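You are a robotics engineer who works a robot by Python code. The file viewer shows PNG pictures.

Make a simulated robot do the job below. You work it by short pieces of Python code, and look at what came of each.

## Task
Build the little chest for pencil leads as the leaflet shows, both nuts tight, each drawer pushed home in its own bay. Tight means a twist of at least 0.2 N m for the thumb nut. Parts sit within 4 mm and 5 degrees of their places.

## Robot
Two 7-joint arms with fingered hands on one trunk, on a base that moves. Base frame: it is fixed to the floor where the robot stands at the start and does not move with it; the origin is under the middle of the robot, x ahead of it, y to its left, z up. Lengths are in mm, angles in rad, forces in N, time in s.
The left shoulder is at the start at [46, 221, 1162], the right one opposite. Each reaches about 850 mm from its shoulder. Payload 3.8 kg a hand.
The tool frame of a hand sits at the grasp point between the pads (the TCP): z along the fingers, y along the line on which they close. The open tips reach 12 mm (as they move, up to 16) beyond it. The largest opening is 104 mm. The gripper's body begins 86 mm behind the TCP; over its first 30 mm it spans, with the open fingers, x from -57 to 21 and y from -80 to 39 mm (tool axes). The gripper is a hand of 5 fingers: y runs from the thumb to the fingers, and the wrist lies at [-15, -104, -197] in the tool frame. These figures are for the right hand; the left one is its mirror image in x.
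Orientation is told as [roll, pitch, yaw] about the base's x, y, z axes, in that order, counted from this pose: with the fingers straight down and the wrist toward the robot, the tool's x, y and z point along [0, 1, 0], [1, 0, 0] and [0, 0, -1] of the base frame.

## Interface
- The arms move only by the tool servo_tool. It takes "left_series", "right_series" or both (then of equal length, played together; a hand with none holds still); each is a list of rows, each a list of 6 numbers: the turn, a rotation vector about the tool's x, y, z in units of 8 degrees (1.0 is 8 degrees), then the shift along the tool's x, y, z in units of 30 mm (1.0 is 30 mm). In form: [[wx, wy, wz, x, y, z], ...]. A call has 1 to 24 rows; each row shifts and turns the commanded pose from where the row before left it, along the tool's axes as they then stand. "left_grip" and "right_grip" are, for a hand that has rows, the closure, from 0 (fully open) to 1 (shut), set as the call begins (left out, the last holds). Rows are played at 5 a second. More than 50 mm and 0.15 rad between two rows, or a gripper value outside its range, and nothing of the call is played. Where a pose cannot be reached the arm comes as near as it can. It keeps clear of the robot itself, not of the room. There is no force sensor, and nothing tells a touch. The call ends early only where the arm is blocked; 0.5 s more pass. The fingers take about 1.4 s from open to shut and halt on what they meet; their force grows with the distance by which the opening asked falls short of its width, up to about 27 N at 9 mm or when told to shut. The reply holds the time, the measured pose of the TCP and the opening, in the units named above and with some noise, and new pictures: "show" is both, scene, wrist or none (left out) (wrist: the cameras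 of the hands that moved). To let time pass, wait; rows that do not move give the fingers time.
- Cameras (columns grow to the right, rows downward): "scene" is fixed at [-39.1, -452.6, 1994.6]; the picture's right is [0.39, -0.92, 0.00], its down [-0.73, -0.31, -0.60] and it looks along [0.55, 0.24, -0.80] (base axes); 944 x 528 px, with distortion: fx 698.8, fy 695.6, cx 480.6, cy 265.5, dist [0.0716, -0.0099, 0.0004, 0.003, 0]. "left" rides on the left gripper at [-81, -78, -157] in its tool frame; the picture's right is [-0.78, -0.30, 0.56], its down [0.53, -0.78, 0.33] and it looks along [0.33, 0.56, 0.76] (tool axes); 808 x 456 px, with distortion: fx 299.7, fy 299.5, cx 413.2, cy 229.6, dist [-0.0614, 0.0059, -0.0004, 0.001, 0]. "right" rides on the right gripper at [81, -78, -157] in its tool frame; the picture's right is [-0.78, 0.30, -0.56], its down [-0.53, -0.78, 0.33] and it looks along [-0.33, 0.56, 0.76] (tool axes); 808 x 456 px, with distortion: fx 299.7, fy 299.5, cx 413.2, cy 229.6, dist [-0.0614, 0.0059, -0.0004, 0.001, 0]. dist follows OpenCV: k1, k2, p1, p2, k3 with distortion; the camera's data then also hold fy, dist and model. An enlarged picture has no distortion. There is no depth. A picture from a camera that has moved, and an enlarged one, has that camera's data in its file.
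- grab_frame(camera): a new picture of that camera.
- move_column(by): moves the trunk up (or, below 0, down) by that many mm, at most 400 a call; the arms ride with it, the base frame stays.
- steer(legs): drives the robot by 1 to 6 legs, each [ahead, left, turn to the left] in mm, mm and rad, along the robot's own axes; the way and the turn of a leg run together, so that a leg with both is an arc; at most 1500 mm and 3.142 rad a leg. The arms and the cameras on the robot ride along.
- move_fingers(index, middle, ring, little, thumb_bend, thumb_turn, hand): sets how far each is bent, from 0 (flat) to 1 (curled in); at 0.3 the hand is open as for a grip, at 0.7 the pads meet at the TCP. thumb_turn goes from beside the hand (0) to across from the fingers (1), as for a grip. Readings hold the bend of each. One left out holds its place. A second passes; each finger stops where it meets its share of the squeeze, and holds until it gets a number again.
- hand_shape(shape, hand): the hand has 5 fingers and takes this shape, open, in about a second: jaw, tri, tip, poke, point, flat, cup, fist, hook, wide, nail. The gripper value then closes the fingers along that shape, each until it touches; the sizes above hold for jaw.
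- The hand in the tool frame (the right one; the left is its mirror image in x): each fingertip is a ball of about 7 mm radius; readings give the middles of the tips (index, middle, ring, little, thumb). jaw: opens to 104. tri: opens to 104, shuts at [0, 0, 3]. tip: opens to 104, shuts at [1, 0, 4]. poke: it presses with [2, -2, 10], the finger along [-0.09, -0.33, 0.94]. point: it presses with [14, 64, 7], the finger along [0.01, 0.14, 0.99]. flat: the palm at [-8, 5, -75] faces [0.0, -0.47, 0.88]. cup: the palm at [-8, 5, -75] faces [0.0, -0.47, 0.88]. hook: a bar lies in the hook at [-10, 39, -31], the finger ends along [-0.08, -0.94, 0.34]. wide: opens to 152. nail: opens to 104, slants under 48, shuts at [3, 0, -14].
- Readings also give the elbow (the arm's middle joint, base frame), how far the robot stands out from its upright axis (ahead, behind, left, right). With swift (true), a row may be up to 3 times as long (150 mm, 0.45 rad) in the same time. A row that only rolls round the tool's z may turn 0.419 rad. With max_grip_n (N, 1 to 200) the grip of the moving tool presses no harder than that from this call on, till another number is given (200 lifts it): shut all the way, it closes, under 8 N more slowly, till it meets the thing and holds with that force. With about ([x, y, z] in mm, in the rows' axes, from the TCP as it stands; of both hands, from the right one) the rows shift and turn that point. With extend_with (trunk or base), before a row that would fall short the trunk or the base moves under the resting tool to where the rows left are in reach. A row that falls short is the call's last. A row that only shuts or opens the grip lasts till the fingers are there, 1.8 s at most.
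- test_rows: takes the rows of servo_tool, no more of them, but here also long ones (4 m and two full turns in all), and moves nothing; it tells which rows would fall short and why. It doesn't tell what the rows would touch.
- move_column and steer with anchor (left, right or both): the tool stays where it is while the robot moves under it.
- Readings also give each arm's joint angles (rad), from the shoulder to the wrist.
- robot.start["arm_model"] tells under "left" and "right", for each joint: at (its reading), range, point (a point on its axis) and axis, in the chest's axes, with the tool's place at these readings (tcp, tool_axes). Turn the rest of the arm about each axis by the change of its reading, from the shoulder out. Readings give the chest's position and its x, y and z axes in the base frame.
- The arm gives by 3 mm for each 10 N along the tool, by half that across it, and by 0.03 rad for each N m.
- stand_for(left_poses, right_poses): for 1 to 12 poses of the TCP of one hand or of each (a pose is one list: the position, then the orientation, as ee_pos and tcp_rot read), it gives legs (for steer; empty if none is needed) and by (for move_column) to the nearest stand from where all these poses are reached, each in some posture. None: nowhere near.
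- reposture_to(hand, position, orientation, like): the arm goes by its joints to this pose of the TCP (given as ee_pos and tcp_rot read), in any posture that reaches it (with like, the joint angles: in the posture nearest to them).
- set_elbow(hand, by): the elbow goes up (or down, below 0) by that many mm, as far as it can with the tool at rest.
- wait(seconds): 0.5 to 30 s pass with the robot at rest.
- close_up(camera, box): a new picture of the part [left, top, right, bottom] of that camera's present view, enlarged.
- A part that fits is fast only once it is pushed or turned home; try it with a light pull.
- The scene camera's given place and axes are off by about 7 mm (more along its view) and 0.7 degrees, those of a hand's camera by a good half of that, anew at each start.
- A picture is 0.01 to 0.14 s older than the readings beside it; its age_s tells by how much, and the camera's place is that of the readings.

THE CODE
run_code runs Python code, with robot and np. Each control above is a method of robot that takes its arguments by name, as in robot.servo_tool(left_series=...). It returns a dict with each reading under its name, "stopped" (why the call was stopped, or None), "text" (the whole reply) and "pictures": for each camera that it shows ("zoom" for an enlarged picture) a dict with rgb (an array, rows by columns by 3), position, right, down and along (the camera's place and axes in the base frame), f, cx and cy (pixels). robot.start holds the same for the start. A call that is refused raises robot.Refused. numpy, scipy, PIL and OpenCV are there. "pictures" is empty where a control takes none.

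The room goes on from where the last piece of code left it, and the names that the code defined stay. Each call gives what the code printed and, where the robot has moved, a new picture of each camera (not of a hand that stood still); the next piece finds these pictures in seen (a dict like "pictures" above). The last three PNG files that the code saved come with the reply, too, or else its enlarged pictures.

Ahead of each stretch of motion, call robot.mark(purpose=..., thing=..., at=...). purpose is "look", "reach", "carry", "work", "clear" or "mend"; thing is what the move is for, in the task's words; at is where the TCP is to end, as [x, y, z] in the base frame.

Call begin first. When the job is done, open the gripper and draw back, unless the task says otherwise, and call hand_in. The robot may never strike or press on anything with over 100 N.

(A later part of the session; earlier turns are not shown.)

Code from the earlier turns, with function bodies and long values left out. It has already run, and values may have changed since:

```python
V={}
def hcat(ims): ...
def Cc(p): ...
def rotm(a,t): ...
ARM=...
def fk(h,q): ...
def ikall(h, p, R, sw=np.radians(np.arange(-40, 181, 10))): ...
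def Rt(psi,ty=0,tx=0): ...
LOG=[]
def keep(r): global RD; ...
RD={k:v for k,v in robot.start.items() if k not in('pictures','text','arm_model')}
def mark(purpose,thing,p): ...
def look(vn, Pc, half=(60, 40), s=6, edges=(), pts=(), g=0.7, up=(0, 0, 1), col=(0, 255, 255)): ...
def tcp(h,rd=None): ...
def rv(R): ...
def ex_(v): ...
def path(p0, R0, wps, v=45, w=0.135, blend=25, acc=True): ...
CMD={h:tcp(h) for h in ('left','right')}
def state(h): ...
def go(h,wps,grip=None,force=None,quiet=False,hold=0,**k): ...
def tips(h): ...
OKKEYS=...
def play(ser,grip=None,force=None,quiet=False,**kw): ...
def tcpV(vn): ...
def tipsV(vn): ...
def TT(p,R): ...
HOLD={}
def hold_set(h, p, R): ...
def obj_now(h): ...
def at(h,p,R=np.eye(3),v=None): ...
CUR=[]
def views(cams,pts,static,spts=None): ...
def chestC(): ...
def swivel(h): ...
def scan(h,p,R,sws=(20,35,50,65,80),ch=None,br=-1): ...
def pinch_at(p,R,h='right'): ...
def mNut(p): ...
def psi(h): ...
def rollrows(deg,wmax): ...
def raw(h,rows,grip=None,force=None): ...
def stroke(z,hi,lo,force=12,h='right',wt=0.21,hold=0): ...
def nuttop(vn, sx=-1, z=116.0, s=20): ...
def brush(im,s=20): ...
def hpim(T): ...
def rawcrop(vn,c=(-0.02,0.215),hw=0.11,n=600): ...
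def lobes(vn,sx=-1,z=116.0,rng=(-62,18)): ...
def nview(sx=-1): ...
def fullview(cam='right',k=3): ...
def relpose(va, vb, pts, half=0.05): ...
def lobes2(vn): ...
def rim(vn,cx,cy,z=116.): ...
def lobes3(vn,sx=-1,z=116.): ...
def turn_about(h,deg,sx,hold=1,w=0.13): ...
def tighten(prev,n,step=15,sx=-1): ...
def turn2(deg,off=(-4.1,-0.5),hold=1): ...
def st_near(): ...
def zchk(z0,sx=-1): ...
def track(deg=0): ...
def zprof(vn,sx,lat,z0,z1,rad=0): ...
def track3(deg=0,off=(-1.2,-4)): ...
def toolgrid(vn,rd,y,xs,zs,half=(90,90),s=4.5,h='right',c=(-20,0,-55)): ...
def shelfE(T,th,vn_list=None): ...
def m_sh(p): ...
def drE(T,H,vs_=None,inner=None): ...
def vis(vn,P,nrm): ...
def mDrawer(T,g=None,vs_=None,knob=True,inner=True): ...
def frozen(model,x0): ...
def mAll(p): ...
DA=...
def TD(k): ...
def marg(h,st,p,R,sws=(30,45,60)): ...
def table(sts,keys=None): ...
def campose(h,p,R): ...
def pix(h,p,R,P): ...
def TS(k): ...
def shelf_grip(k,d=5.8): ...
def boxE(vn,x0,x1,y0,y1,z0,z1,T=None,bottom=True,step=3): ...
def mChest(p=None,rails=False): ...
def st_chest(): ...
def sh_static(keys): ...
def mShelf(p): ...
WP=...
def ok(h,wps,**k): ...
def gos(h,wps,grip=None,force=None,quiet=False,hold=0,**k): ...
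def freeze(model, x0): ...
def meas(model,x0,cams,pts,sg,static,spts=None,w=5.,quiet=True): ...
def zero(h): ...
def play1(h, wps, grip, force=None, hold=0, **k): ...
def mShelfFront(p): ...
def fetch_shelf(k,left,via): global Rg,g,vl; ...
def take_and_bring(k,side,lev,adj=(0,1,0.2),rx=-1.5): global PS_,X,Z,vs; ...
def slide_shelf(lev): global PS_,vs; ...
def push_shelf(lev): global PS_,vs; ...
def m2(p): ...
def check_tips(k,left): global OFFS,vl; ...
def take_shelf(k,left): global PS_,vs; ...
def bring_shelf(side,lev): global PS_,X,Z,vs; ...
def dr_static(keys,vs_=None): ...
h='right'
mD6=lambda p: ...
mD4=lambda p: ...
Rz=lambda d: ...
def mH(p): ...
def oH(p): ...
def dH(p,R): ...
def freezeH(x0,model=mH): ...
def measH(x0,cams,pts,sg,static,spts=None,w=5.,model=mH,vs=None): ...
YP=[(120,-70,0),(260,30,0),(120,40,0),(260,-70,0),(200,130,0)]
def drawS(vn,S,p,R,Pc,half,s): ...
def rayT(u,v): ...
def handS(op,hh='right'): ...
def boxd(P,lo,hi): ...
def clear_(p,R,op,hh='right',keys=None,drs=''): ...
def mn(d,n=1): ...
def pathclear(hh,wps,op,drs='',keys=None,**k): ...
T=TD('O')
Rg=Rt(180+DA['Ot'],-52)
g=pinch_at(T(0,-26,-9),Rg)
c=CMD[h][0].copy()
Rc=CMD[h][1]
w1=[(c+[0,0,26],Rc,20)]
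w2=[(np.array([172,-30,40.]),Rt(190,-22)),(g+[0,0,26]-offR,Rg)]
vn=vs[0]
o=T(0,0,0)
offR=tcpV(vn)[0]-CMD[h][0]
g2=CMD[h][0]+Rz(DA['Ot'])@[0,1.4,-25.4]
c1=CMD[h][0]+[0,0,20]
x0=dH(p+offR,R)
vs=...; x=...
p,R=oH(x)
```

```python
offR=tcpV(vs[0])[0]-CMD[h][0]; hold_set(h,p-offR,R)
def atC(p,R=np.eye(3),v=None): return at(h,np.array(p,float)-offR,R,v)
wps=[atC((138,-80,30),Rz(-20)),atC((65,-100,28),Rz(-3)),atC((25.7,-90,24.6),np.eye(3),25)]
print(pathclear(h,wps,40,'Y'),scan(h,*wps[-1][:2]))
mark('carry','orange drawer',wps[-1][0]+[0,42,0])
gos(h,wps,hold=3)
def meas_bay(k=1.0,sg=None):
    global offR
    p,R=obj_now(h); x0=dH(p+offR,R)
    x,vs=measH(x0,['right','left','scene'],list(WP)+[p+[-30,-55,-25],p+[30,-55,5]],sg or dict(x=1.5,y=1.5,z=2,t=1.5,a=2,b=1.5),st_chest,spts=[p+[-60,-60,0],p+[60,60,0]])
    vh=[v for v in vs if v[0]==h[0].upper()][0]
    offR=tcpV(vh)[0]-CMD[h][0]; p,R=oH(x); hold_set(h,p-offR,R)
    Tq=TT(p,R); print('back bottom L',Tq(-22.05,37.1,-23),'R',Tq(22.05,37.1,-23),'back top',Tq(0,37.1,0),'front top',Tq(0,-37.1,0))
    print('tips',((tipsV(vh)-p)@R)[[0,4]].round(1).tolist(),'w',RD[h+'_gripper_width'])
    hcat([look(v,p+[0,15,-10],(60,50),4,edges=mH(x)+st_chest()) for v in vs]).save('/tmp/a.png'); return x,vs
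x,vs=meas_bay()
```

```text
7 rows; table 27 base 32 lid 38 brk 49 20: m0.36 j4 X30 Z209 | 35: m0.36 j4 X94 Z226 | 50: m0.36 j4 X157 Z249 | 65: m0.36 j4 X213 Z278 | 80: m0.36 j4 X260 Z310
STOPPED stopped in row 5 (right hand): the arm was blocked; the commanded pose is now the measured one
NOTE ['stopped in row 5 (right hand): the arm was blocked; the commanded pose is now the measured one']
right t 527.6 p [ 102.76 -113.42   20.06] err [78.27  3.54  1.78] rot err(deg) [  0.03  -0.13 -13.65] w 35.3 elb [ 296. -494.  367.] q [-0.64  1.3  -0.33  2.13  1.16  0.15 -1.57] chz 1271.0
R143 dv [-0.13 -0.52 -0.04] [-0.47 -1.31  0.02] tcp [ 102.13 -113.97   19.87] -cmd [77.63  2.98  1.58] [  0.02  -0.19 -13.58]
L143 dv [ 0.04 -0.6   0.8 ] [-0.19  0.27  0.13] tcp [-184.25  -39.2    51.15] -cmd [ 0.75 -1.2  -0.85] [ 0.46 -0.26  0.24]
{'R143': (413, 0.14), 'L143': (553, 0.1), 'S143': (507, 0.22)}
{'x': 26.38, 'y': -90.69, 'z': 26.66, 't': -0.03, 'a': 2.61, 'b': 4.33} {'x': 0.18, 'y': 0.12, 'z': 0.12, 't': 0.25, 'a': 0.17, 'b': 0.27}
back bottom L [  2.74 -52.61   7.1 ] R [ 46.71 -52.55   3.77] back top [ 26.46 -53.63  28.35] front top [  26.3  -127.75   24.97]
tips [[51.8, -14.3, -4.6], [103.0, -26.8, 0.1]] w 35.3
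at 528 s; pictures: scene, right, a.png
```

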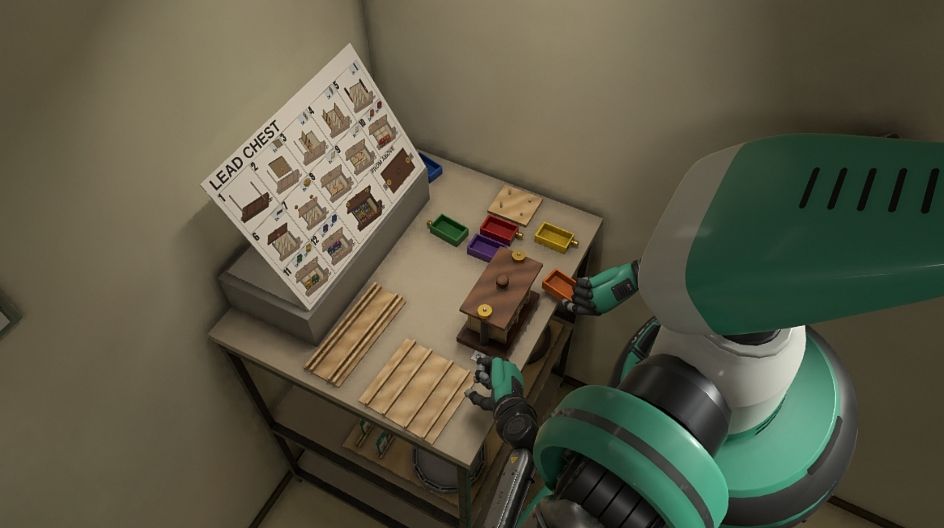

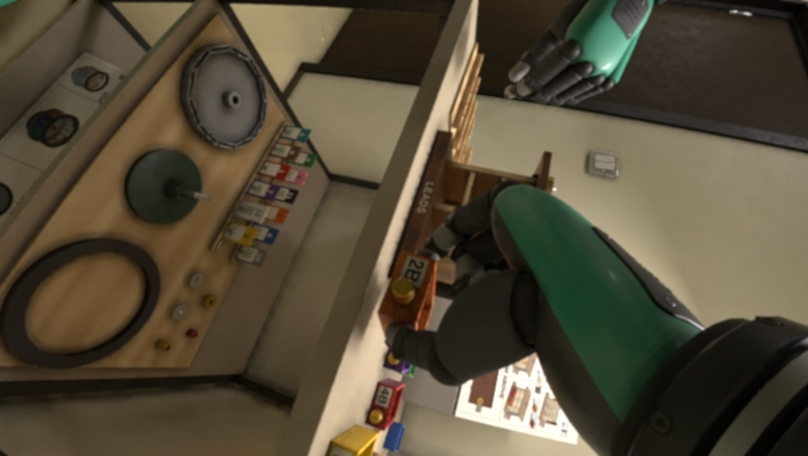

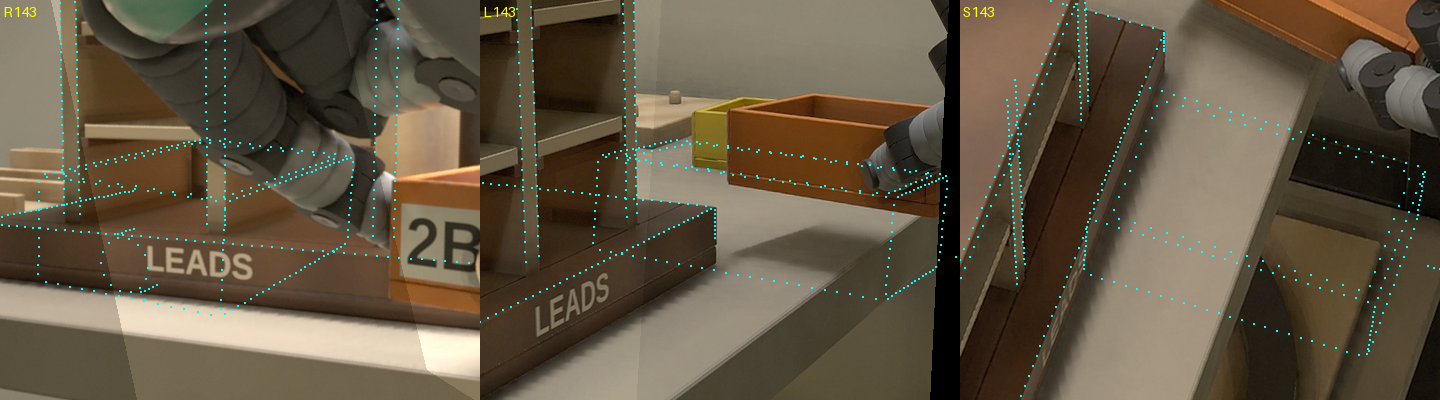

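```python
print(LOG[-1]['text'])
pt0,Rt0=tcpV('R142'); xO=dict(x=166.68,y=-36.58,z=26.47,t=-31.62,a=-0.62,b=0.27); p0,R0=oH(xO)
HOLD[h]=(Rt0.T@(p0-pt0),Rt0.T@R0)
CMD[h]=tcp(h); offR=tcpV('R143')[0]-CMD[h][0]; print(CMD[h],offR,obj_now(h))
print('swivel',swivel(h))
def sol(hh,p,R,sws,ch=None):
    c,Rc=ch or chestC(); o=ikall(hh,Rc.T@(np.array(p,float)-c),Rc.T@R,np.radians(sws))
    for m_,s,q,e in sorted(o,key=lambda t:(t[1],t[2][5])):
        if m_>-0.1: print('  sw',round(s),'m %.2f'%m_,q.round(2),(c+Rc@e).round())
print(ARM[h]['rg'].T)
for P_,R_ in [(CMD[h][0],CMD[h][1]),((25,-116,16),Rt(181,-52)),((25,-52,16),Rt(181,-52))]:
    print(P_); sol(h,P_,R_,(10,25,40,55,70,85))
```

```text
t: 527.6
left_ee_pos: [485.2, -224.5, 870.1]
left_tcp_rot: [0.882, -0.005, -0.069]
left_gripper_width: 17.1
left_shape: tip
left_bend: [0.64, 0.93, 0.95, 0.96, 0.64, 1.0]
left_fingertips: [[-0.8, 14.4, 4.5], [8.5, -3.4, -47.1], [25.2, -6.8, -55.3], [37.1, -7.4, -60.9], [-0.4, -15.7, 3.6]]
left_joint angles: [0.176, 0.923, -1.175, 2.272, -0.468, -0.756, 0.047]
left_elbow: [53.2, -388.3, 1074.0]
right_ee_pos: [765.0, -321.8, 837.3]
right_tcp_rot: [-0.919, 0.007, 2.842]
right_gripper_width: 35.3
right_shape: tip
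right_bend: [0.55, 1.0, 1.0, 1.0, 0.55, 1.0]
right_fingertips: [[-0.5, 25.9, 4.2], [-8.4, -1.9, -58.0], [-24.5, -4.6, -65.8], [-36.8, -4.8, -71.3], [0.2, -27.0, 3.5]]
right_joint angles: [-0.641, 1.304, -0.328, 2.129, 1.159, 0.147, -1.573]
right_elbow: [929.5, -715.9, 1183.9]
right joints allow a turn about the tool's z of: [4.014, -3.316]
trunk travel left (down, up): [-342.0, 114.0]
robot x, y, heading: [457.1, -565.4, 1.286]
stands out: [353.0, 355.0, 504.0, 575.0]
chest position: [447.6, -585.2, 1271.0]
chest axes: [[0.2792, 0.9596, -0.0361], [-0.9602, 0.2793, -0.0003], [0.0098, 0.0348, 0.9993]]
stopped in row 5 (right hand): the arm was blocked; the commanded pose is now the measured one
(array([ 102.76, -113.42,   20.06]), array([[-0.13, -0.97,  0.18],
       [-0.59,  0.22,  0.77],
       [-0.79, -0.01, -0.61]])) [-0.66 -0.55 -0.21] (array([108.93, -87.61,  28.54]), array([[ 0.97,  0.24, -0.  ],
       [-0.24,  0.97,  0.  ],
       [ 0.  , -0.  ,  1.  ]]))
swivel 104.0
[[-1.15 -0.4  -2.57  0.03 -2.86 -2.01 -3.  ]
 [ 2.97  2.57  2.57  2.51  2.86  2.01  3.  ]]
[ 102.76 -113.42   20.06]
  sw 10 m 0.24 [-0.55 -0.16  0.43  2.13  1.16 -1.22 -2.57] [ -33. -536.  197.]
  sw 10 m 0.24 [-0.55 -0.16  0.43  2.13 -1.99  1.22  0.57] [ -33. -536.  197.]
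  sw 25 m 0.39 [-0.64  0.06  0.32  2.13  1.27 -1.02 -2.48] [  23. -570.  209.]
  sw 25 m 0.39 [-0.64  0.06  0.32  2.13 -1.88  1.02  0.66] [  23. -570.  209.]
  sw 40 m 0.39 [-0.71  0.29  0.23  2.13  1.37 -0.81 -2.41] [  84. -589.  229.]
  sw 40 m 0.39 [-0.71  0.29  0.23  2.13 -1.77  0.81  0.73] [  84. -589.  229.]
  sw 55 m 0.39 [-0.76  0.52  0.14  2.13  1.48 -0.59 -2.37] [ 144. -592.  256.]
  sw 55 m 0.39 [-0.76  0.52  0.14  2.13 -1.66  0.59  0.77] [ 144. -592.  256.]
  sw 70 m 0.37 [-0.78  0.76  0.05  2.13  1.62 -0.38 -2.36] [ 201. -579.  288.]
  sw 70 m 0.37 [-0.78  0.76  0.05  2.13 -1.52  0.38  0.78] [ 201. -579.  288.]
  sw 85 m 0.37 [-0.78  1.   -0.06  2.13  1.93 -0.17 -2.52] [ 250. -551.  323.]
  sw 85 m 0.37 [-0.78  1.   -0.06  2.13 -1.21  0.17  0.62] [ 250. -551.  323.]
(25, -116, 16)
  sw 10 m 0.35 [-0.61 -0.05  0.24  2.14  1.15 -1.23 -2.59] [  -9. -553.  201.]
  sw 10 m 0.35 [-0.61 -0.05  0.24  2.14 -1.99  1.23  0.55] [  -9. -553.  201.]
  sw 25 m 0.38 [-0.65  0.18  0.14  2.14  1.26 -1.03 -2.5 ] [  53. -574.  212.]
  sw 25 m 0.38 [-0.65  0.18  0.14  2.14 -1.88  1.03  0.64] [  53. -574.  212.]
  sw 40 m 0.38 [-0.67  0.42  0.04  2.14  1.37 -0.82 -2.43] [ 117. -579.  231.]
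  sw 40 m 0.38 [-0.67  0.42  0.04  2.14 -1.78  0.82  0.71] [ 117. -579.  231.]
  sw 55 m 0.38 [-0.67  0.66 -0.07  2.14  1.48 -0.6  -2.38] [ 178. -568.  257.]
  sw 55 m 0.38 [-0.67  0.66 -0.07  2.14 -1.67  0.61  0.76] [ 178. -568.  257.]
  sw 70 m 0.38 [-0.62  0.9  -0.21  2.14  1.61 -0.39 -2.37] [ 231. -542.  287.]
  sw 70 m 0.38 [-0.62  0.9  -0.21  2.14 -1.53  0.39  0.77] [ 231. -542.  287.]
  sw 85 m 0.38 [-0.48  1.13 -0.43  2.14  1.89 -0.17 -2.51] [ 274. -503.  320.]
  sw 85 m 0.38 [-0.48  1.13 -0.43  2.14 -1.25  0.17  0.63] [ 274. -503.  320.]
(25, -52, 16)
  sw 10 m 0.47 [-0.41  0.06  0.13  2.01  1.11 -1.15 -2.44] [  32. -509.  177.]
  sw 10 m 0.47 [-0.41  0.06  0.13  2.01 -2.03  1.15  0.7 ] [  32. -509.  177.]
  sw 25 m 0.50 [-0.43  0.29  0.01  2.01  1.23 -0.96 -2.35] [  93. -521.  190.]
  sw 25 m 0.50 [-0.43  0.29  0.01  2.01 -1.92  0.96  0.79] [  93. -521.  190.]
  sw 40 m 0.50 [-0.42  0.53 -0.12  2.01  1.33 -0.76 -2.27] [ 153. -519.  211.]
  sw 40 m 0.50 [-0.42  0.53 -0.12  2.01 -1.81  0.76  0.87] [ 153. -519.  211.]
  sw 55 m 0.50 [-0.36  0.75 -0.27  2.01  1.44 -0.55 -2.21] [ 208. -504.  240.]
  sw 55 m 0.50 [-0.36  0.75 -0.27  2.01 -1.7   0.55  0.94] [ 208. -504.  240.]
  sw 70 m 0.50 [-0.23  0.97 -0.49  2.01  1.57 -0.34 -2.17] [ 254. -475.  275.]
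  sw 70 m 0.50 [-0.23  0.97 -0.49  2.01 -1.58  0.34  0.97] [ 254. -475.  275.]
  sw 85 m 0.50 [ 0.07  1.15 -0.88  2.01  1.84 -0.14 -2.29] [ 287. -436.  313.]
  sw 85 m 0.50 [ 0.07  1.15 -0.88  2.01 -1.31  0.14  0.86] [ 287. -436.  313.]
at 528 s; pictures: none, as the robot has not moved
```

```python
last=None
for r in LOG:
    if 'right_joint angles' in r and r.get('t',0)>425:
        q=np.array(r['right_joint angles'])
        if last is not None and np.abs(q-last).max()<0.03: continue
        last=q; p_,R_=tcp('right',r)
        print(r['t'],p_.round(),'y',R_[:,1].round(2),'z',R_[:,2].round(2),q.round(2),Cc(r['right_elbow']).round(),r['chest position'][2])
```

```text
427.2 [170. -28. 115.] y [-1. -0.  0.] z [-0.    0.67 -0.74] [-0.11  0.99 -0.31  1.65  1.91 -0.77 -2.36] [ 265. -457.  395.] 1381.8
489.6 [170. -28. 115.] y [-1. -0.  0.] z [-0.    0.67 -0.74] [-0.17  0.52  0.12  1.65  1.44 -1.19 -2.31] [ 171. -461.  312.] 1380.1
492.8 [168. -29. 117.] y [-1. -0. -0.] z [ 0.    0.67 -0.74] [-0.19  0.63  0.26  1.95  1.47 -1.29 -2.03] [ 201. -469.  223.] 1273.3
499.7 [227. 197.  29.] y [0.9  0.44 0.  ] z [ 0. -0. -1.] [ 0.85  0.13 -0.35  0.75 -0.25 -1.22  1.16] [ 107. -189.  271.] 1270.9
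500.6 [229. 197.   1.] y [0.9  0.44 0.  ] z [ 0. -0. -1.] [ 0.88  0.11 -0.36  0.6  -0.27 -1.11  1.21] [ 101. -178.  278.] 1270.9
503.5 [229. 197.  30.] y [0.9  0.44 0.  ] z [ 0. -0. -1.] [ 0.85  0.13 -0.34  0.75 -0.25 -1.21  1.16] [ 105. -186.  274.] 1270.9
507.2 [206.  89.  58.] y [-0.68  0.73  0.  ] z [-0. -0. -1.] [ 0.55  0.62 -0.31  1.25  1.21 -1.25 -0.98] [ 220. -299.  254.] 1270.9
510.3 [192.   3.  16.] y [-0.76 -0.65  0.  ] z [ 0. -0. -1.] [ 0.83  0.52 -0.68  0.84  1.25 -1.9  -2.36] [ 196. -233.  285.] 1270.9
511.7 [182.   5.   1.] y [-0.76 -0.65 -0.  ] z [ 0.  0. -1.] [ 0.82  0.49 -0.69  0.81  1.24 -1.86 -2.38] [ 190. -229.  279.] 1270.9
516.4 [181.  -6.   2.] y [-0.63 -0.78  0.  ] z [-0.  0. -1.] [ 0.82  0.5  -0.74  0.86  1.21 -1.92 -2.5 ] [ 194. -234.  282.] 1270.9
519.2 [181.  -7.  26.] y [-0.63 -0.78  0.  ] z [-0.  0. -1.] [ 0.84  0.57 -0.81  0.96  1.31 -1.93 -2.43] [ 206. -239.  290.] 1270.7
522.5 [152. -61.  26.] y [-0.86  0.51 -0.  ] z [ 0.4   0.68 -0.61] [-0.61  0.65  0.02  2.09  0.92 -0.34 -1.58] [ 179. -556.  252.] 1271.1
523.5 [152. -61.  -1.] y [-0.86  0.51 -0.  ] z [ 0.4   0.68 -0.61] [-0.57  0.68 -0.05  2.    0.96 -0.26 -1.61] [ 185. -547.  246.] 1271.1
526.2 [152. -60.  19.] y [-0.86  0.51 -0.  ] z [ 0.4   0.68 -0.61] [-0.6   0.66  0.    2.07  0.92 -0.32 -1.57] [ 183. -555.  248.] 1271.0
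527.6 [ 103. -113.   20.] y [-0.97  0.22 -0.01] z [ 0.18  0.77 -0.61] [-0.64  1.3  -0.33  2.13  1.16  0.15 -1.57] [ 296. -494.  367.] 1271.0
at 528 s; pictures: none, as the robot has not moved
```

```python
last=None
for r in LOG:
    if 'right_joint angles' in r and 330<r.get('t',0)<428:
        q=np.array(r['right_joint angles'])
        if last is not None and np.abs(q-last).max()<0.05: continue
        last=q; p_,R_=tcp('right',r)
        print(r['t'],p_.round(),'y',R_[:,1].round(2),'z',R_[:,2].round(2),q.round(2),Cc(r['right_elbow']).round(),r['chest position'][2])
```

```text
333.2 [ 72.  -0. 119.] y [ 0.94  0.33 -0.  ] z [-0.  0. -1.] [ 0.15  0.21 -0.53  1.74 -0.4  -1.73  1.47] [  86. -358.  283.] 1380.3
337.9 [ 71.  -0. 119.] y [-0.57 -0.82 -0.  ] z [ 0.  0. -1.] [ 0.89  0.45 -1.09  1.    1.48 -1.78 -2.28] [ 174. -219.  402.] 1379.6
343.6 [ 72.  -1. 119.] y [ 0.94  0.34 -0.  ] z [-0.  0. -1.] [ 0.17  0.25 -0.57  1.75 -0.35 -1.74  1.5 ] [  97. -358.  283.] 1380.5
348.4 [ 72.  -1. 118.] y [-0.57 -0.82  0.01] z [-0.01 -0.   -1.  ] [ 0.9   0.45 -1.12  0.98  1.5  -1.78 -2.29] [ 174. -218.  405.] 1381.4
353.7 [ 71.  -0. 118.] y [ 0.94  0.34 -0.  ] z [-0.  0. -1.] [ 0.2   0.29 -0.61  1.75 -0.3  -1.75  1.55] [ 109. -354.  292.] 1381.3
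358.2 [ 73.  -1. 118.] y [-0.57 -0.82  0.01] z [-0.01 -0.   -1.  ] [ 0.92  0.45 -1.14  0.98  1.52 -1.77 -2.29] [ 175. -216.  405.] 1381.0
363.6 [ 72.   3. 117.] y [0.94 0.35 0.  ] z [-0.    0.01 -1.  ] [ 0.22  0.32 -0.65  1.75 -0.26 -1.75  1.58] [ 119. -351.  296.] 1382.1
368.2 [ 72.   0. 115.] y [-0.57 -0.82  0.  ] z [-0.  0. -1.] [ 0.94  0.46 -1.19  0.98  1.56 -1.74 -2.29] [ 177. -217.  412.] 1382.0
373.2 [ 71.   1. 117.] y [ 0.94  0.34 -0.  ] z [-0.  0. -1.] [ 0.25  0.36 -0.7   1.74 -0.21 -1.77  1.62] [ 131. -346.  295.] 1382.3
377.6 [ 72.   1. 117.] y [-0.94 -0.35  0.  ] z [-0.  0. -1.] [ 0.81  0.65 -1.08  1.19  1.68 -1.45 -1.79] [ 221. -263.  403.] 1382.3
380.5 [ 73.   1. 116.] y [-0.94  0.34  0.  ] z [-0. -0. -1.] [ 0.63  0.87 -1.01  1.52  1.62 -0.98 -1.14] [ 256. -326.  406.] 1381.7
381.7 [ 73.   1. 117.] y [-0.82  0.57  0.  ] z [ 0.    0.01 -1.  ] [ 0.57  0.94 -1.01  1.64  1.46 -0.8  -0.8 ] [ 267. -345.  409.] 1381.2
382.9 [ 72.   1. 116.] y [-0.82  0.57 -0.  ] z [ 0.  0. -1.] [ 0.35  0.8  -0.67  1.65  1.3  -0.98 -0.82] [ 242. -362.  367.] 1380.4
384.5 [ 70.  -1. 117.] y [-0.43  0.9   0.  ] z [-0.  0. -1.] [ 0.17  0.81 -0.59  1.84  0.79 -0.86 -0.06] [ 236. -397.  357.] 1380.5
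385.5 [ 70.  -1. 117.] y [-0.18  0.98 -0.  ] z [-0.01 -0.   -1.  ] [ 0.09  0.73 -0.53  1.9   0.5  -0.94  0.28] [ 216. -410.  337.] 1380.5
386.4 [ 70.   0. 117.] y [0.08 1.   0.  ] z [-0.01  0.   -1.  ] [ 0.03  0.62 -0.48  1.94  0.24 -1.06  0.54] [ 191. -416.  317.] 1379.7
387.6 [ 67.   6. 116.] y [0.33 0.94 0.01] z [-0.01  0.01 -1.  ] [ 0.01  0.48 -0.47  1.94  0.   -1.2   0.77] [ 156. -416.  296.] 1379.7
390.4 [ 69.  -0. 138.] y [0.33 0.94 0.  ] z [-0.  0. -1.] [ 0.02  0.5  -0.45  2.    0.03 -1.27  0.75] [ 159. -412.  300.] 1379.4
394.6 [ 69.  -2. 118.] y [-1.    0.09  0.  ] z [-0.01 -0.   -1.  ] [ 0.52  0.69 -0.72  1.42  1.48 -1.31 -1.39] [ 225. -320.  368.] 1379.4
398.6 [ 70.  -1. 117.] y [-0.94  0.35  0.  ] z [-0.01 -0.   -1.  ] [ 0.42  0.74 -0.68  1.53  1.42 -1.14 -1.13] [ 235. -343.  363.] 1379.7
400.1 [ 70.  -0. 117.] y [-0.87  0.5  -0.  ] z [-0. -0. -1.] [ 0.36  0.77 -0.66  1.61  1.34 -1.04 -0.93] [ 238. -356.  363.] 1379.7
405.6 [170. -30. 116.] y [-1. -0.  0.] z [-0.    0.67 -0.74] [-0.11  0.98 -0.31  1.64  1.91 -0.77 -2.37] [ 266. -456.  393.] 1381.6
at 528 s; pictures: none, as the robot has not moved
```

```python
def fkC(hh,q,ch=None):
    c,Rc=ch or chestC(); p_,R_,pts,axs=fk(hh,q); return c+Rc@p_,Rc@R_,c+pts@Rc.T,axs@Rc.T
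def simq(hh,q0,ps,ch=None,Wt=np.ones(7),lam=0.01,sub=6):
    ch=ch or chestC(); q=np.array(q0,float); out=[]; rg=ARM[hh]['rg']
    pp,Rp,_,_=fkC(hh,q,ch); d0=ps[0][0]-pp; Q0=Rp.T@ps[0][1]
    for (pa,Ra),(pb,Rb) in zip(ps[:-1],ps[1:]):
        for f in np.arange(1,sub+1)/sub:
            pt_=pa+(pb-pa)*f-d0; Rt2=Ra@ex_(rv(Ra.T@Rb)*f)@Q0.T
            for it in range(3):
                p_,R_,pts,axs=fkC(hh,q,ch); J=np.r_[np.cross(axs,p_-pts).T/1000,axs.T*0.3]; e=np.r_[(pt_-p_)/1000,rv(Rt2@R_.T)*0.3]
                Wi=1/Wt.copy()
                for _ in range(2):
                    dq=Wi*(J.T@np.linalg.solve((J*Wi)@J.T+lam**2*np.eye(6)*0.01,e))
                    bad=(q+dq<rg[:,0]+0.03)&(dq<0)|(q+dq>rg[:,1]-0.03)&(dq>0)
                    if not bad.any(): break
                    Wi[bad]=1e-4
                q=q+dq
        out.append((q.copy(),fkC(hh,q,ch)[2][3]))
    return out
def logat(t): return min([r for r in LOG if 'right_joint angles' in r],key=lambda r:abs(r['t']-t))
# test 1: the blocked move
r0=logat(526.2); P0=tcp(h,r0); 
ps=[P0]+path(*P0,wps)
for q,e in simq(h,r0['right_joint angles'],ps): print(q.round(2),e.round())
print('real',np.array(logat(527.6)['right_joint angles']))
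# test 2: the swing to the regrip
r0=logat(519.2); P0=tcp(h,r0); ps=[P0]+path(*P0,w2); o=simq(h,r0['right_joint angles'],ps); print(o[-1][0].round(2),o[-1][1].round(),'max X',max(e[0] for q,e in o)); r1=logat(522.5); print('real',np.array(r1['right_joint angles']),Cc(r1['right_elbow']).round())
r0=logat(503.5); P0=tcp(h,r0); ps=[P0]+path(*P0,[((229,190,56),Rt(28)),((224,168,60),Rt(48)),((212,112,60),Rt(108)),((197,48,58),Rt(176)),((192.4,6,41.5),Rt(214)),((191.4,3,18.5),Rt(220),18)])
o=simq(h,r0['right_joint angles'],ps); print(o[-1][0].round(2),o[-1][1].round(),'max X',max(e[0] for q,e in o)); r1=logat(510.3); print('real',np.array(r1['right_joint angles']),Cc(r1['right_elbow']).round())
```

```text
[-0.65  0.76 -0.01  2.08  1.01 -0.25 -1.6 ] [ 205. -557.  271.]
[-0.75  1.04 -0.08  2.12  1.18 -0.04 -1.66] [ 258. -542.  326.]
[-0.69  1.3  -0.28  2.14  1.17  0.15 -1.57] [ 297. -498.  370.]
[-0.46  1.39 -0.55  2.14  0.97  0.18 -1.39] [ 306. -476.  380.]
[-0.27  1.39 -0.74  2.14  0.78  0.17 -1.23] [ 308. -466.  377.]
[-0.2   1.33 -0.8   2.15  0.72  0.1  -1.21] [ 303. -465.  360.]
[-0.15  1.3  -0.85  2.15  0.69  0.07 -1.2 ] [ 300. -462.  352.]
real [-0.64  1.3  -0.33  2.13  1.16  0.15 -1.57]
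[-0.61  0.6   0.04  2.1   0.93 -0.38 -1.61] [ 166. -560.  243.] max X 263.4277149310183
real [-0.61  0.65  0.02  2.09  0.92 -0.34 -1.58] [ 179. -556.  252.]
[ 0.84  0.53 -0.69  0.84  1.27 -1.89 -2.36] [ 200. -234.  287.] max X 221.10236528277318
real [ 0.83  0.52 -0.68  0.84  1.25 -1.9  -2.36] [ 196. -233.  285.]
at 528 s; pictures: none, as the robot has not moved
```

```python
q0=np.array(RD['right_joint angles']); pF,RF,_,_=fkC(h,q0); print('fk err',pF-tcp(h)[0])
print('self motion'); sol(h,CMD[h][0],CMD[h][1],(100,97,94,91,88))
def ikq(hh,p,R,sw,br=-1,ch=None):
    c,Rc=ch or chestC(); o=[t for t in ikall(hh,Rc.T@(np.array(p,float)-c),Rc.T@R,np.radians([sw])) if np.sign(t[2][5])==br]
    return max(o,key=lambda t:t[0])[2]
tgt=atC((25.7,-95,26),np.eye(3))
for sw in (25,35):
    q1=ikq(h,*tgt,sw); print(sw,q1.round(2))
    for f in np.linspace(0,1,7):
        p_,R_,pts,_=fkC(h,q0+(q1-q0)*f); po=p_+R_@HOLD[h][0]; Ro=R_@HOLD[h][1]; Tq=TT(po,Ro)
        print('  ',po.round(),np.degrees(rv(Ro)).round(),'backL',Tq(-22,37,-23).round(),'elb',pts[3].round())
```

```text
fk err [-0.35 -0.26  0.68]
self motion
  sw 88 m 0.35 [-0.78  1.05 -0.09  2.13  2.08 -0.13 -2.65] [ 259. -544.  330.]
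  sw 88 m 0.38 [-0.78  1.05 -0.09  2.13 -1.06  0.13  0.49] [ 259. -544.  330.]
  sw 91 m 0.11 [-0.77  1.1  -0.12  2.13  2.36 -0.09 -2.89] [ 267. -536.  337.]
  sw 91 m 0.39 [-0.77  1.1  -0.12  2.13 -0.79  0.09  0.25] [ 267. -536.  337.]
  sw 94 m 0.01 [-0.75  1.14 -0.15  2.13  2.85 -0.07  2.92] [ 275. -528.  344.]
  sw 94 m 0.39 [-0.75  1.14 -0.15  2.13 -0.29  0.07 -0.22] [ 275. -528.  344.]
  sw 97 m 0.10 [-0.73  1.19 -0.19  2.13 -2.77 -0.07  2.29] [ 282. -519.  351.]
  sw 97 m 0.39 [-0.73  1.19 -0.19  2.13  0.37  0.07 -0.85] [ 282. -519.  351.]
  sw 100 m 0.39 [-0.7   1.24 -0.24  2.13 -2.31 -0.1   1.85] [ 288. -509.  358.]
  sw 100 m 0.39 [-0.7   1.24 -0.24  2.13  0.83  0.1  -1.29] [ 288. -509.  358.]
25 [-0.67  0.16  0.16  2.15  1.27 -1.04 -2.54]
   [109. -88.  29.] [ -0.  -0. -14.] backL [ 96. -47.   6.] elb [ 297. -496.  368.]
   [ 95. -80.  22.] [ -1.  -2. -13.] backL [ 83. -39.  -2.] elb [ 271. -522.  330.]
   [ 83. -75.  18.] [ -1.  -4. -12.] backL [ 71. -35.  -7.] elb [ 236. -544.  295.]
   [ 71. -74.  16.] [ -2.  -4. -10.] backL [ 58. -35.  -9.] elb [ 196. -561.  265.]
   [ 58. -77.  17.] [-2. -4. -7.] backL [ 43. -39.  -9.] elb [ 149. -572.  242.]
   [ 44. -84.  20.] [-2. -2. -4.] backL [ 25. -47.  -5.] elb [  99. -578.  225.]
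   [ 26. -94.  26.] [-0.  0.  0.] backL [  4. -57.   3.] elb [  47. -578.  215.]
35 [-0.69  0.32  0.09  2.15  1.34 -0.9  -2.49]
   [109. -88.  29.] [ -0.  -0. -14.] backL [ 96. -47.   6.] elb [ 297. -496.  368.]
   [ 96. -83.  21.] [ -1.  -2. -13.] backL [ 84. -43.  -3.] elb [ 275. -519.  335.]
   [ 84. -81.  16.] [ -2.  -3. -12.] backL [ 71. -41.  -9.] elb [ 246. -539.  305.]
   [ 71. -80.  14.] [ -3.  -4. -10.] backL [ 57. -42. -12.] elb [ 213. -556.  278.]
   [ 57. -83.  15.] [-3. -3. -7.] backL [ 41. -45. -11.] elb [ 175. -570.  256.]
   [ 42. -87.  19.] [-2. -2. -4.] backL [ 23. -50.  -6.] elb [ 134. -579.  239.]
   [ 26. -94.  26.] [-0.  0.  0.] backL [  4. -57.   3.] elb [  90. -584.  226.]
at 528 s; pictures: none, as the robot has not moved
```

```python
P0=CMD[h]
def simw(wps,q=None,P=None,hh='right',ch=None,**k):
    P=P or CMD[hh]; q=RD[hh+'_joint angles'] if q is None else q
    o=simq(hh,q,[P]+path(*P,wps,**k),ch); return o
def show(o,tag=''):
    rg=ARM['right']['rg']; Q=np.array([q for q,e in o]); m=np.minimum(Q-rg[:,0],rg[:,1]-Q).min(0)
    print(tag,o[-1][0].round(2),'elb',o[-1][1].round(),'maxX %.0f'%max(e[0] for q,e in o),'min margin %.2f j%d'%(m.min(),m.argmin()+1),'min|j6| %.2f'%np.abs(Q[:,5]).min())
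for nm,ax in dict(X=[1,0,0],Y=[0,1,0],Z=[0,0,1]).items():
    for a in (-10,10): show(simw([(P0[0],rotm(ax,np.radians(a))@P0[1])]),'rot %s %d'%(nm,a))
    for a in (-30,30): show(simw([(P0[0]+np.array(ax)*a,P0[1])]),'sh %s %d'%(nm,a))
```

```text
rot X -10 [-0.69  1.19 -0.13  2.18  1.19 -0.2  -1.54] elb [ 284. -514.  350.] maxX 295 min margin 0.34 j4 min|j6| 0.05
rot X 10 [-0.57  1.27 -0.48  2.05  0.97  0.38 -1.52] elb [ 292. -498.  357.] maxX 297 min margin 0.41 j4 min|j6| 0.23
sh X -30 [-0.7   1.07 -0.22  2.17  1.13 -0.04 -1.71] elb [ 262. -534.  325.] maxX 289 min margin 0.34 j4 min|j6| 0.00
sh X 30 [-0.58  1.44 -0.42  2.08  1.07  0.27 -1.38] elb [ 311. -472.  397.] maxX 311 min margin 0.40 j4 min|j6| 0.19
rot Y -10 [-0.79  0.88 -0.04  2.2   0.95 -0.24 -1.77] elb [ 227. -567.  305.] maxX 279 min margin 0.32 j4 min|j6| 0.02
rot Y 10 [-0.37  1.4  -0.65  2.05  0.84  0.35 -1.06] elb [ 308. -470.  383.] maxX 308 min margin 0.41 j4 min|j6| 0.23
sh Y -30 [-0.86  1.38 -0.21  2.17  1.22  0.26 -1.64] elb [ 303. -496.  391.] maxX 303 min margin 0.29 j1 min|j6| 0.18
sh Y 30 [-0.43  1.26 -0.46  2.08  1.12  0.07 -1.51] elb [ 294. -485.  349.] maxX 296 min margin 0.40 j4 min|j6| 0.07
rot Z -10 [-0.81  0.77 -0.02  2.18  1.04 -0.19 -1.74] elb [ 199. -583.  290.] maxX 276 min margin 0.33 j4 min|j6| 0.05
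rot Z 10 [-0.19  1.45 -0.79  2.06  0.57  0.26 -0.95] elb [ 313. -458.  395.] maxX 313 min margin 0.40 j4 min|j6| 0.20
sh Z -30 [-0.44  1.26 -0.55  2.03  1.02  0.18 -1.47] elb [ 292. -489.  348.] maxX 296 min margin 0.42 j4 min|j6| 0.16
sh Z 30 [-0.91  1.32 -0.02  2.23  1.28  0.1  -1.66] elb [ 298. -506.  386.] maxX 299 min margin 0.24 j1 min|j6| 0.10
at 528 s; pictures: none, as the robot has not moved
```

```python
po,Ro=obj_now(h)
wA=[at(h,np.array([30,-94,27.])-offR,Ro)]
o=simw(wA); show(o,'slide'); print([int(e[0]) for q,e in o])
for sw in (15,25,35):
    q1=ikq(h,*wA[0],sw); print(sw,fkC(h,q1)[2][3].round(),q1.round(2))
    wB=[atC((25.7,-90,24.6))]; o2=simw(wB,q1,wA[0]); show(o2,'  align')
    wC=[atC((25.7,-23,24))]; o3=simw(wC,o2[-1][0],wB[0]); show(o3,'  insert')
    Rr=Rt(176,-52); wD=[(np.array([60,-95,25.]),Rt(181,-52)),(np.array([170,-80,45.]),Rr),(np.array([200,60,30.]),Rr),(np.array([200,72,-1.]),Rr)]; o4=simw(wD,o3[-1][0],wC[0]); show(o4,'  red')
```

```text
slide [-0.73  0.76 -0.2   2.22  0.92 -0.24 -1.75] elb [ 197. -573.  277.] maxX 283 min margin 0.29 j4 min|j6| 0.06
[282, 242, 211, 197]
15 [  15. -597.  229.] [-0.77  0.07  0.09  2.22  1.12 -0.8  -2.41]
  align [-0.66  0.24  0.12  2.13  1.3  -0.98 -2.51] elb [  68. -577.  217.] maxX 68 min margin 0.31 j4 min|j6| 0.83
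  insert [-0.42  0.24  0.04  2.    1.21 -1.   -2.39] elb [  79. -517.  185.] maxX 79 min margin 0.40 j4 min|j6| 0.98
  red [ 0.14  0.4   0.1   1.32  1.43 -1.11 -2.54] elb [ 157. -375.  190.] maxX 161 min margin 0.44 j4 min|j6| 1.01
25 [  60. -603.  236.] [-0.78  0.24  0.03  2.22  1.14 -0.67 -2.32]
  align [-0.68  0.4   0.05  2.13  1.37 -0.84 -2.46] elb [ 111. -580.  230.] maxX 111 min margin 0.31 j4 min|j6| 0.69
  insert [-0.42  0.39 -0.04  2.    1.28 -0.87 -2.34] elb [ 119. -520.  197.] maxX 119 min margin 0.40 j4 min|j6| 0.84
  red [ 0.14  0.49 -0.    1.32  1.54 -1.03 -2.53] elb [ 177. -382.  200.] maxX 185 min margin 0.44 j4 min|j6| 0.88
35 [ 104. -602.  246.] [-0.78  0.4  -0.04  2.22  1.14 -0.53 -2.21]
  align [-0.68  0.57 -0.02  2.13  1.45 -0.68 -2.43] elb [ 156. -575.  247.] maxX 156 min margin 0.31 j4 min|j6| 0.55
  insert [-0.41  0.55 -0.13  2.    1.35 -0.73 -2.29] elb [ 159. -516.  213.] maxX 159 min margin 0.40 j4 min|j6| 0.69
  red [ 0.14  0.58 -0.11  1.32  1.66 -0.95 -2.54] elb [ 197. -386.  212.] maxX 210 min margin 0.44 j4 min|j6| 0.74
at 528 s; pictures: none, as the robot has not moved
```

```python
_ok0=ok
def ok(hh,wps,xmax=262,**k):
    if hh=='right':
        o=simw(wps,**k); mx=max(e[0] for q,e in o)
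        if mx>xmax: show(o,'ELBOW'); return False
    return _ok0(hh,wps,**k)
_play0=play
def play(ser,grip=None,force=None,quiet=False,**kw):
    r=_play0(ser,grip,force,quiet,**kw)
    if r['stopped'] or [l for l in r['text'].split('\n') if l.split(':')[0] not in OKKEYS]:
        for hh in ser: CMD[hh]=tcp(hh)
        raise RuntimeError('stopped')
    return r
mark('mend','orange drawer',wA[0][0])
assert ok(h,wA,xmax=290,v=30)
go(h,wA,v=30)
keep(robot.set_elbow(hand=h,by=-(Cc(RD['right_elbow'])[2]-233))); state(h); print(swivel(h))
```

```text
right t 528.8 p [  22.99 -119.38   21.06] err [-1.51 -0.12  2.33] rot err(deg) [0.07 0.04 0.11] w 35.2 elb [ 198. -572.  277.] q [-0.73  0.76 -0.2   2.23  0.91 -0.25 -1.74] chz 1271.1
right t 530.2 p [  23.3  -119.55   20.66] err [-1.19 -0.3   1.93] rot err(deg) [-0.07 -0.04  0.17] w 37.2 elb [  53. -602.  236.] q [-0.78  0.21  0.04  2.22  1.13 -0.69 -2.33] chz 1272.2
24.000000000000004
at 530 s; pictures: scene, right
```

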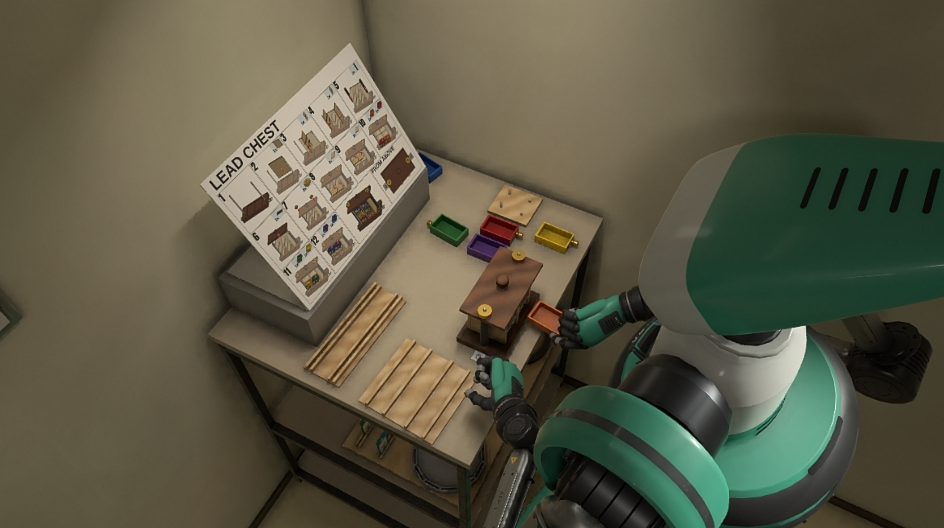

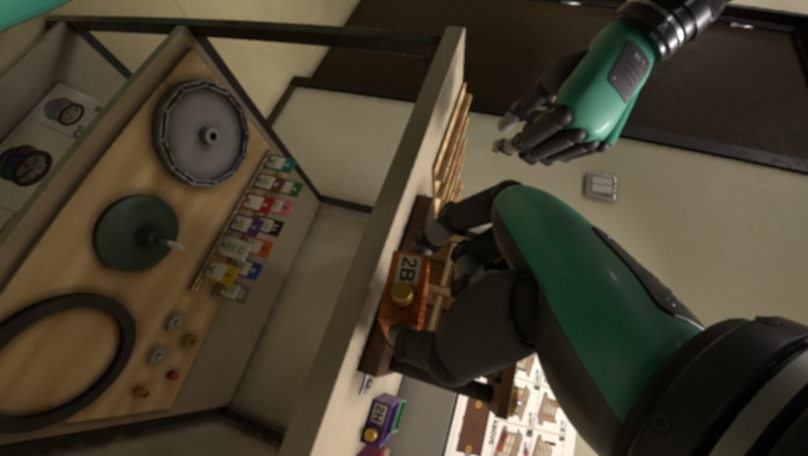

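```python
offR=tcp(h)[0]-CMD[h][0]
x,vs=meas_bay()
wB=[atC((25.7,-86,25.0),np.eye(3),20)]
mark('carry','orange drawer',wB[0][0]+[0,60,0])
gos(h,wB,hold=3)
x,vs=meas_bay()
```

```text
R144 dv [-0.46 -0.17  0.33] [-0.01 -1.98  0.09] tcp [  23.97 -119.51   19.85] -cmd [-0.52 -0.25  1.12] [ 0.   -0.11  0.21]
L144 dv [-0.69 -0.56  0.95] [-0.5  -0.4   0.32] tcp [-184.75  -39.21   51.3 ] -cmd [ 0.25 -1.21 -0.7 ] [ 0.45 -0.27  0.23]
{'R144': (376, 0.14), 'L144': (538, 0.11), 'S144': (547, 0.22)}
{'x': 26.5, 'y': -92.77, 'z': 26.67, 't': -8.14, 'a': -1.45, 'b': -3.43} {'x': 0.13, 'y': 0.12, 'z': 0.12, 't': 0.19, 'a': 0.15, 'b': 0.24}
back bottom L [ 11.27 -53.73   1.46] R [ 54.85 -59.93   4.1 ] back top [ 31.78 -56.06  25.73] front top [  21.22 -129.48   27.61]
tips [[-24.0, -24.6, -14.5], [28.1, -25.8, -9.7]] w 37.2
right t 531.5 p [  25.63 -110.45   18.26] err [-1.44  1.95  1.94] rot err(deg) [0.18 0.29 0.13] w 37.3 elb [  86. -585.  225.] q [-0.7   0.31  0.07  2.13  1.4  -0.8  -2.48] chz 1270.7
R145 dv [-0.61 -0.83  0.27] [ 0.14 -1.34 -0.31] tcp [  26.94 -112.18   17.43] -cmd [-0.14  0.23  1.1 ] [0.04 0.17 0.07]
L145 dv [-0.01 -0.64  0.8 ] [-0.34 -0.33  0.19] tcp [-184.13  -39.34   51.2 ] -cmd [ 0.87 -1.34 -0.8 ] [ 0.47 -0.28  0.22]
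{'R145': (483, 0.15), 'L145': (595, 0.1), 'S145': (569, 0.22)}
{'x': 28.46, 'y': -85.73, 'z': 19.58, 't': -4.97, 'a': -3.85, 'b': 2.03} {'x': 0.1, 'y': 0.12, 'z': 0.11, 't': 0.17, 'a': 0.13, 'b': 0.17}
back bottom L [  8.73 -48.38  -5.06] R [ 52.63 -52.25  -6.62] back top [ 31.62 -48.85  17.09] front top [  25.3  -122.61   22.07]
tips [[-24.9, -25.9, -9.7], [27.9, -25.6, -9.2]] w 37.3
at 532 s; pictures: scene, right, a.png
```

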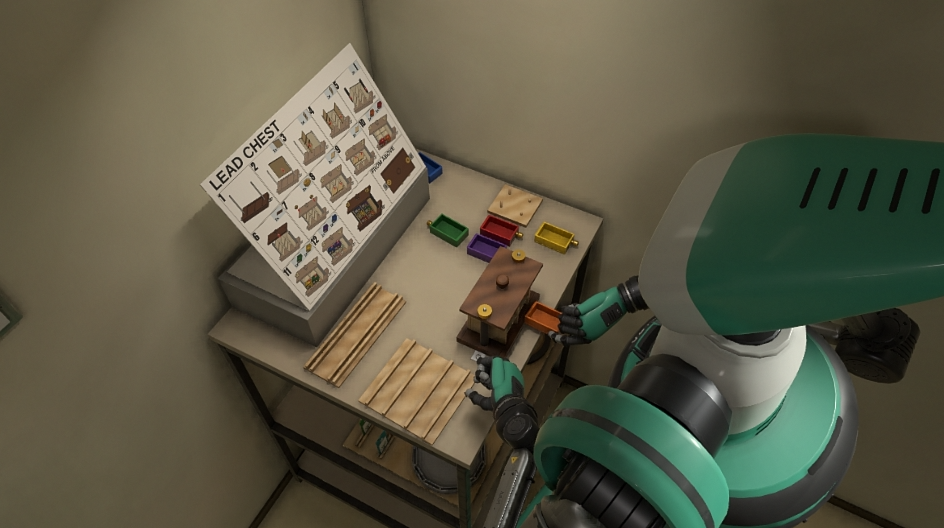

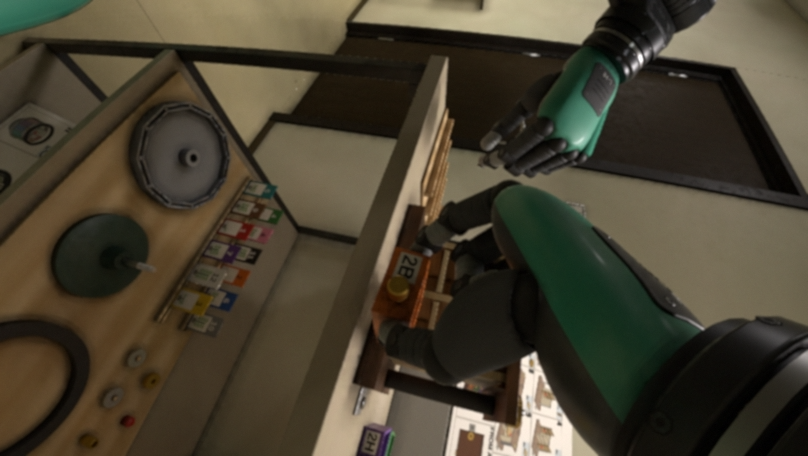

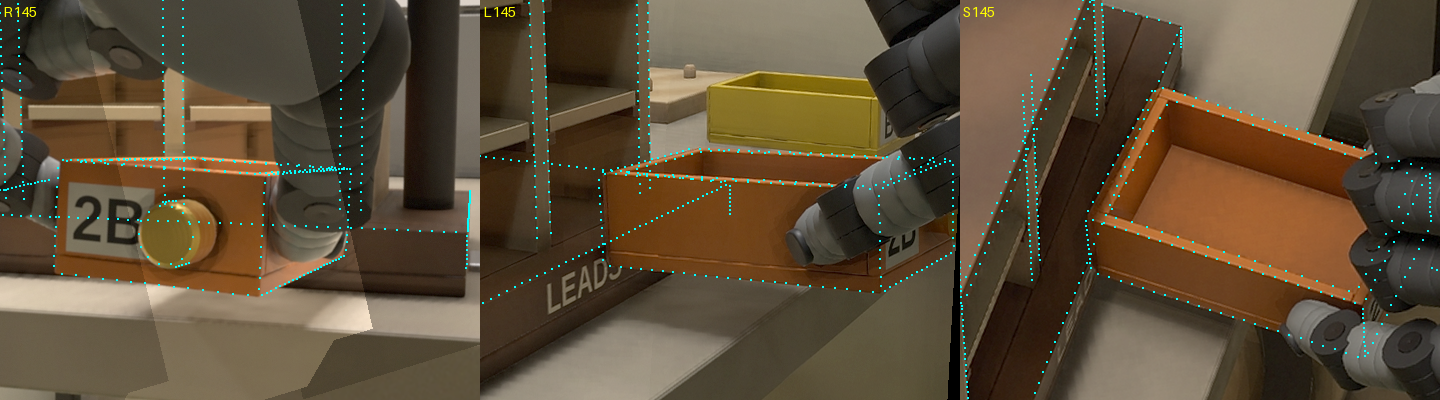

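```python
pt5,Rt5=tcpV('R145'); p5,R5=oH(x); rel=(Rt5.T@(p5-pt5),Rt5.T@R5)
pt4,Rt4=tcpV('R144'); x4=dH(pt4+Rt4@rel[0],Rt4@rel[1]); print({k:round(float(v),1) for k,v in x4.items()})
CUR[:]=['R144','L144','S144']
x4,_=measH(x4,None,None,dict(x=1.5,y=1.5,z=2,t=1.5,a=2,b=1.5),st_chest,vs=['R144','L144','S144'])
hcat([look(v,oH(x4)[0]+[0,15,-10],(60,50),4,edges=mH(x4)) for v in CUR]).save('/tmp/a.png')
CUR[:]=vs
print([ (r['t'],r['right_gripper_width'],r['right_bend']) for r in LOG[-8:] if 'right_bend' in r])
```

```text
{'x': 29.0, 'y': -93.5, 'z': 21.3, 't': -13.1, 'a': -4.9, 'b': -1.8}
{'R144': (358, 0.11), 'L144': (559, 0.1), 'S144': (581, 0.22)}
{'x': 25.84, 'y': -91.35, 'z': 24.91, 't': -8.69, 'a': -2.06, 'b': -8.41} {'x': 0.11, 'y': 0.13, 'z': 0.12, 't': 0.17, 'a': 0.16, 'b': 0.22}
[(522.5, 57.6, [0.47, 0.93, 0.95, 0.96, 0.48, 1.0]), (523.5, 57.6, [0.47, 0.93, 0.95, 0.96, 0.48, 1.0]), (525.0, 36.4, [0.55, 0.96, 0.98, 0.99, 0.55, 1.0]), (526.2, 35.8, [0.55, 1.0, 1.0, 1.0, 0.55, 1.0]), (527.6, 35.3, [0.55, 1.0, 1.0, 1.0, 0.55, 1.0]), (528.8, 35.2, [0.55, 1.0, 1.0, 1.0, 0.55, 1.0]), (530.2, 37.2, [0.56, 1.0, 1.0, 1.0, 0.58, 1.0]), (531.5, 37.3, [0.56, 1.0, 1.0, 1.0, 0.55, 0.98])]
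at 532 s; pictures: a.png
```

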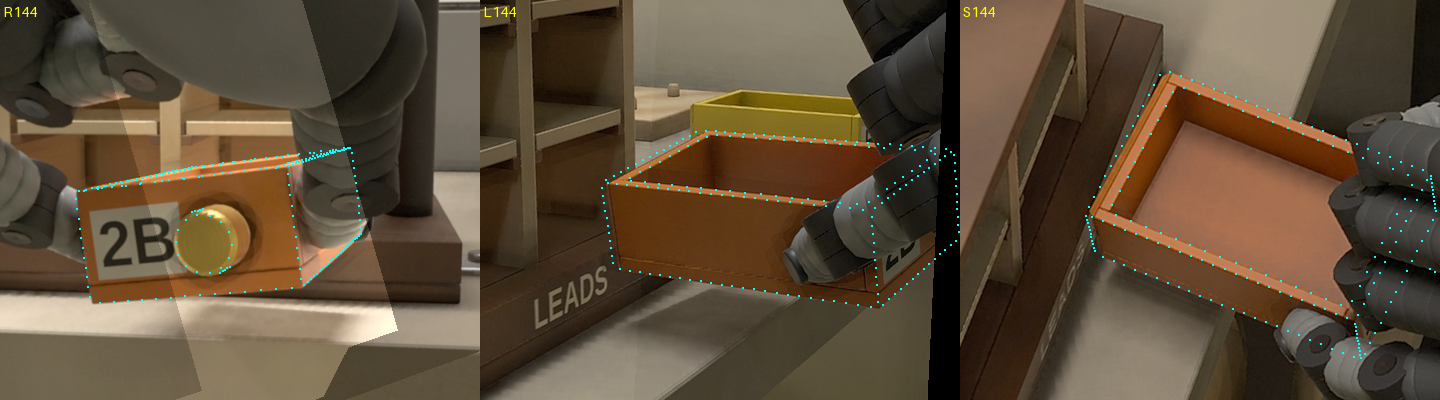

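```python
for r in LOG[-7:]:
    if 'right_fingertips' in r: print(r['t'],np.array(r['right_fingertips'])[[0,4]].tolist(),r['right_gripper_width'],r['right_bend'])
for v in ('R142','R143','R144','R145'): print(v,V[v]['rd']['t'],np.array(V[v]['rd']['right_fingertips'])[[0,4]].tolist())
r=robot.grab_frame(camera='right'); print(r['text'][:900])
```

```text
523.5 [[0.1, 36.2, 4.0], [0.0, -36.7, 3.5]] 57.6 [0.47, 0.93, 0.95, 0.96, 0.48, 1.0]
525.0 [[-0.5, 25.9, 4.2], [1.1, -27.3, 2.5]] 36.4 [0.55, 0.96, 0.98, 0.99, 0.55, 1.0]
526.2 [[-0.5, 25.9, 4.2], [0.2, -27.0, 3.5]] 35.8 [0.55, 1.0, 1.0, 1.0, 0.55, 1.0]
527.6 [[-0.5, 25.9, 4.2], [0.2, -27.0, 3.5]] 35.3 [0.55, 1.0, 1.0, 1.0, 0.55, 1.0]
528.8 [[-0.5, 25.9, 4.2], [0.2, -27.0, 3.5]] 35.2 [0.55, 1.0, 1.0, 1.0, 0.55, 1.0]
530.2 [[6.6, 24.4, 4.9], [-1.2, -27.3, 2.8]] 37.2 [0.56, 1.0, 1.0, 1.0, 0.58, 1.0]
531.5 [[5.1, 25.6, 4.0], [3.8, -27.1, 3.0]] 37.3 [0.56, 1.0, 1.0, 1.0, 0.55, 0.98]
R142 526.2 [[-0.5, 25.9, 4.2], [0.2, -27.0, 3.5]]
R143 527.6 [[-0.5, 25.9, 4.2], [0.2, -27.0, 3.5]]
R144 530.2 [[6.6, 24.4, 4.9], [-1.2, -27.3, 2.8]]
R145 531.5 [[5.1, 25.6, 4.0], [3.8, -27.1, 3.0]]
taken
at 532 s; pictures: none, as the robot has not moved
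```

```python
wB=[atC((27,-90,23),Rz(-2.5)@ex_(np.radians([-1.5,1,0])),8),atC((25.7,-88,25.3),np.eye(3),8)]
print(np.degrees(rv(wB[-1][1]@Rt(180,-52).T)))
gos(h,wB,force=16,hold=4,blend=3)
print(tips(h)[[0,4]].tolist())
x,vs=meas_bay(sg=dict(x=2,y=2,z=3,t=3,a=3,b=3))
```

```text
[5.65 1.1  0.33]
right t 533.2 p [  25.93 -114.44   21.96] err [-0.79  0.07  1.66] rot err(deg) [-0.08 -0.05  0.01] w 36.1 elb [  95. -586.  228.] q [-0.7   0.34  0.08  2.12  1.47 -0.83 -2.63] chz 1270.7
[[-0.3, 26.3, 3.5], [3.5, -26.6, 4.0]]
R146 dv [-0.67  0.59 -0.36] [-0.15 -2.22 -0.85] tcp [  26.65 -114.28   20.75] -cmd [-0.07  0.23  0.45] [-0.1  -0.11  0.02]
L146 dv [ 0.04 -0.56  0.84] [-0.38 -0.18  0.07] tcp [-184.07  -39.28   51.2 ] -cmd [ 0.93 -1.28 -0.8 ] [ 0.45 -0.27  0.21]
{'R146': (525, 0.15), 'L146': (581, 0.12), 'S146': (589, 0.22)}
{'x': 28.0, 'y': -86.45, 'z': 27.66, 't': -3.32, 'a': 1.42, 'b': 5.35} {'x': 0.1, 'y': 0.12, 'z': 0.11, 't': 0.17, 'a': 0.13, 'b': 0.18}
back bottom L [  6.16 -47.49   7.74] R [ 50.   -49.98   3.63] back top [ 30.19 -49.43  28.58] front top [  25.81 -123.47   26.74]
tips [[-25.4, -26.6, -9.8], [27.6, -24.8, -9.3]] w 36.1
at 533 s; pictures: scene, right, a.png
```

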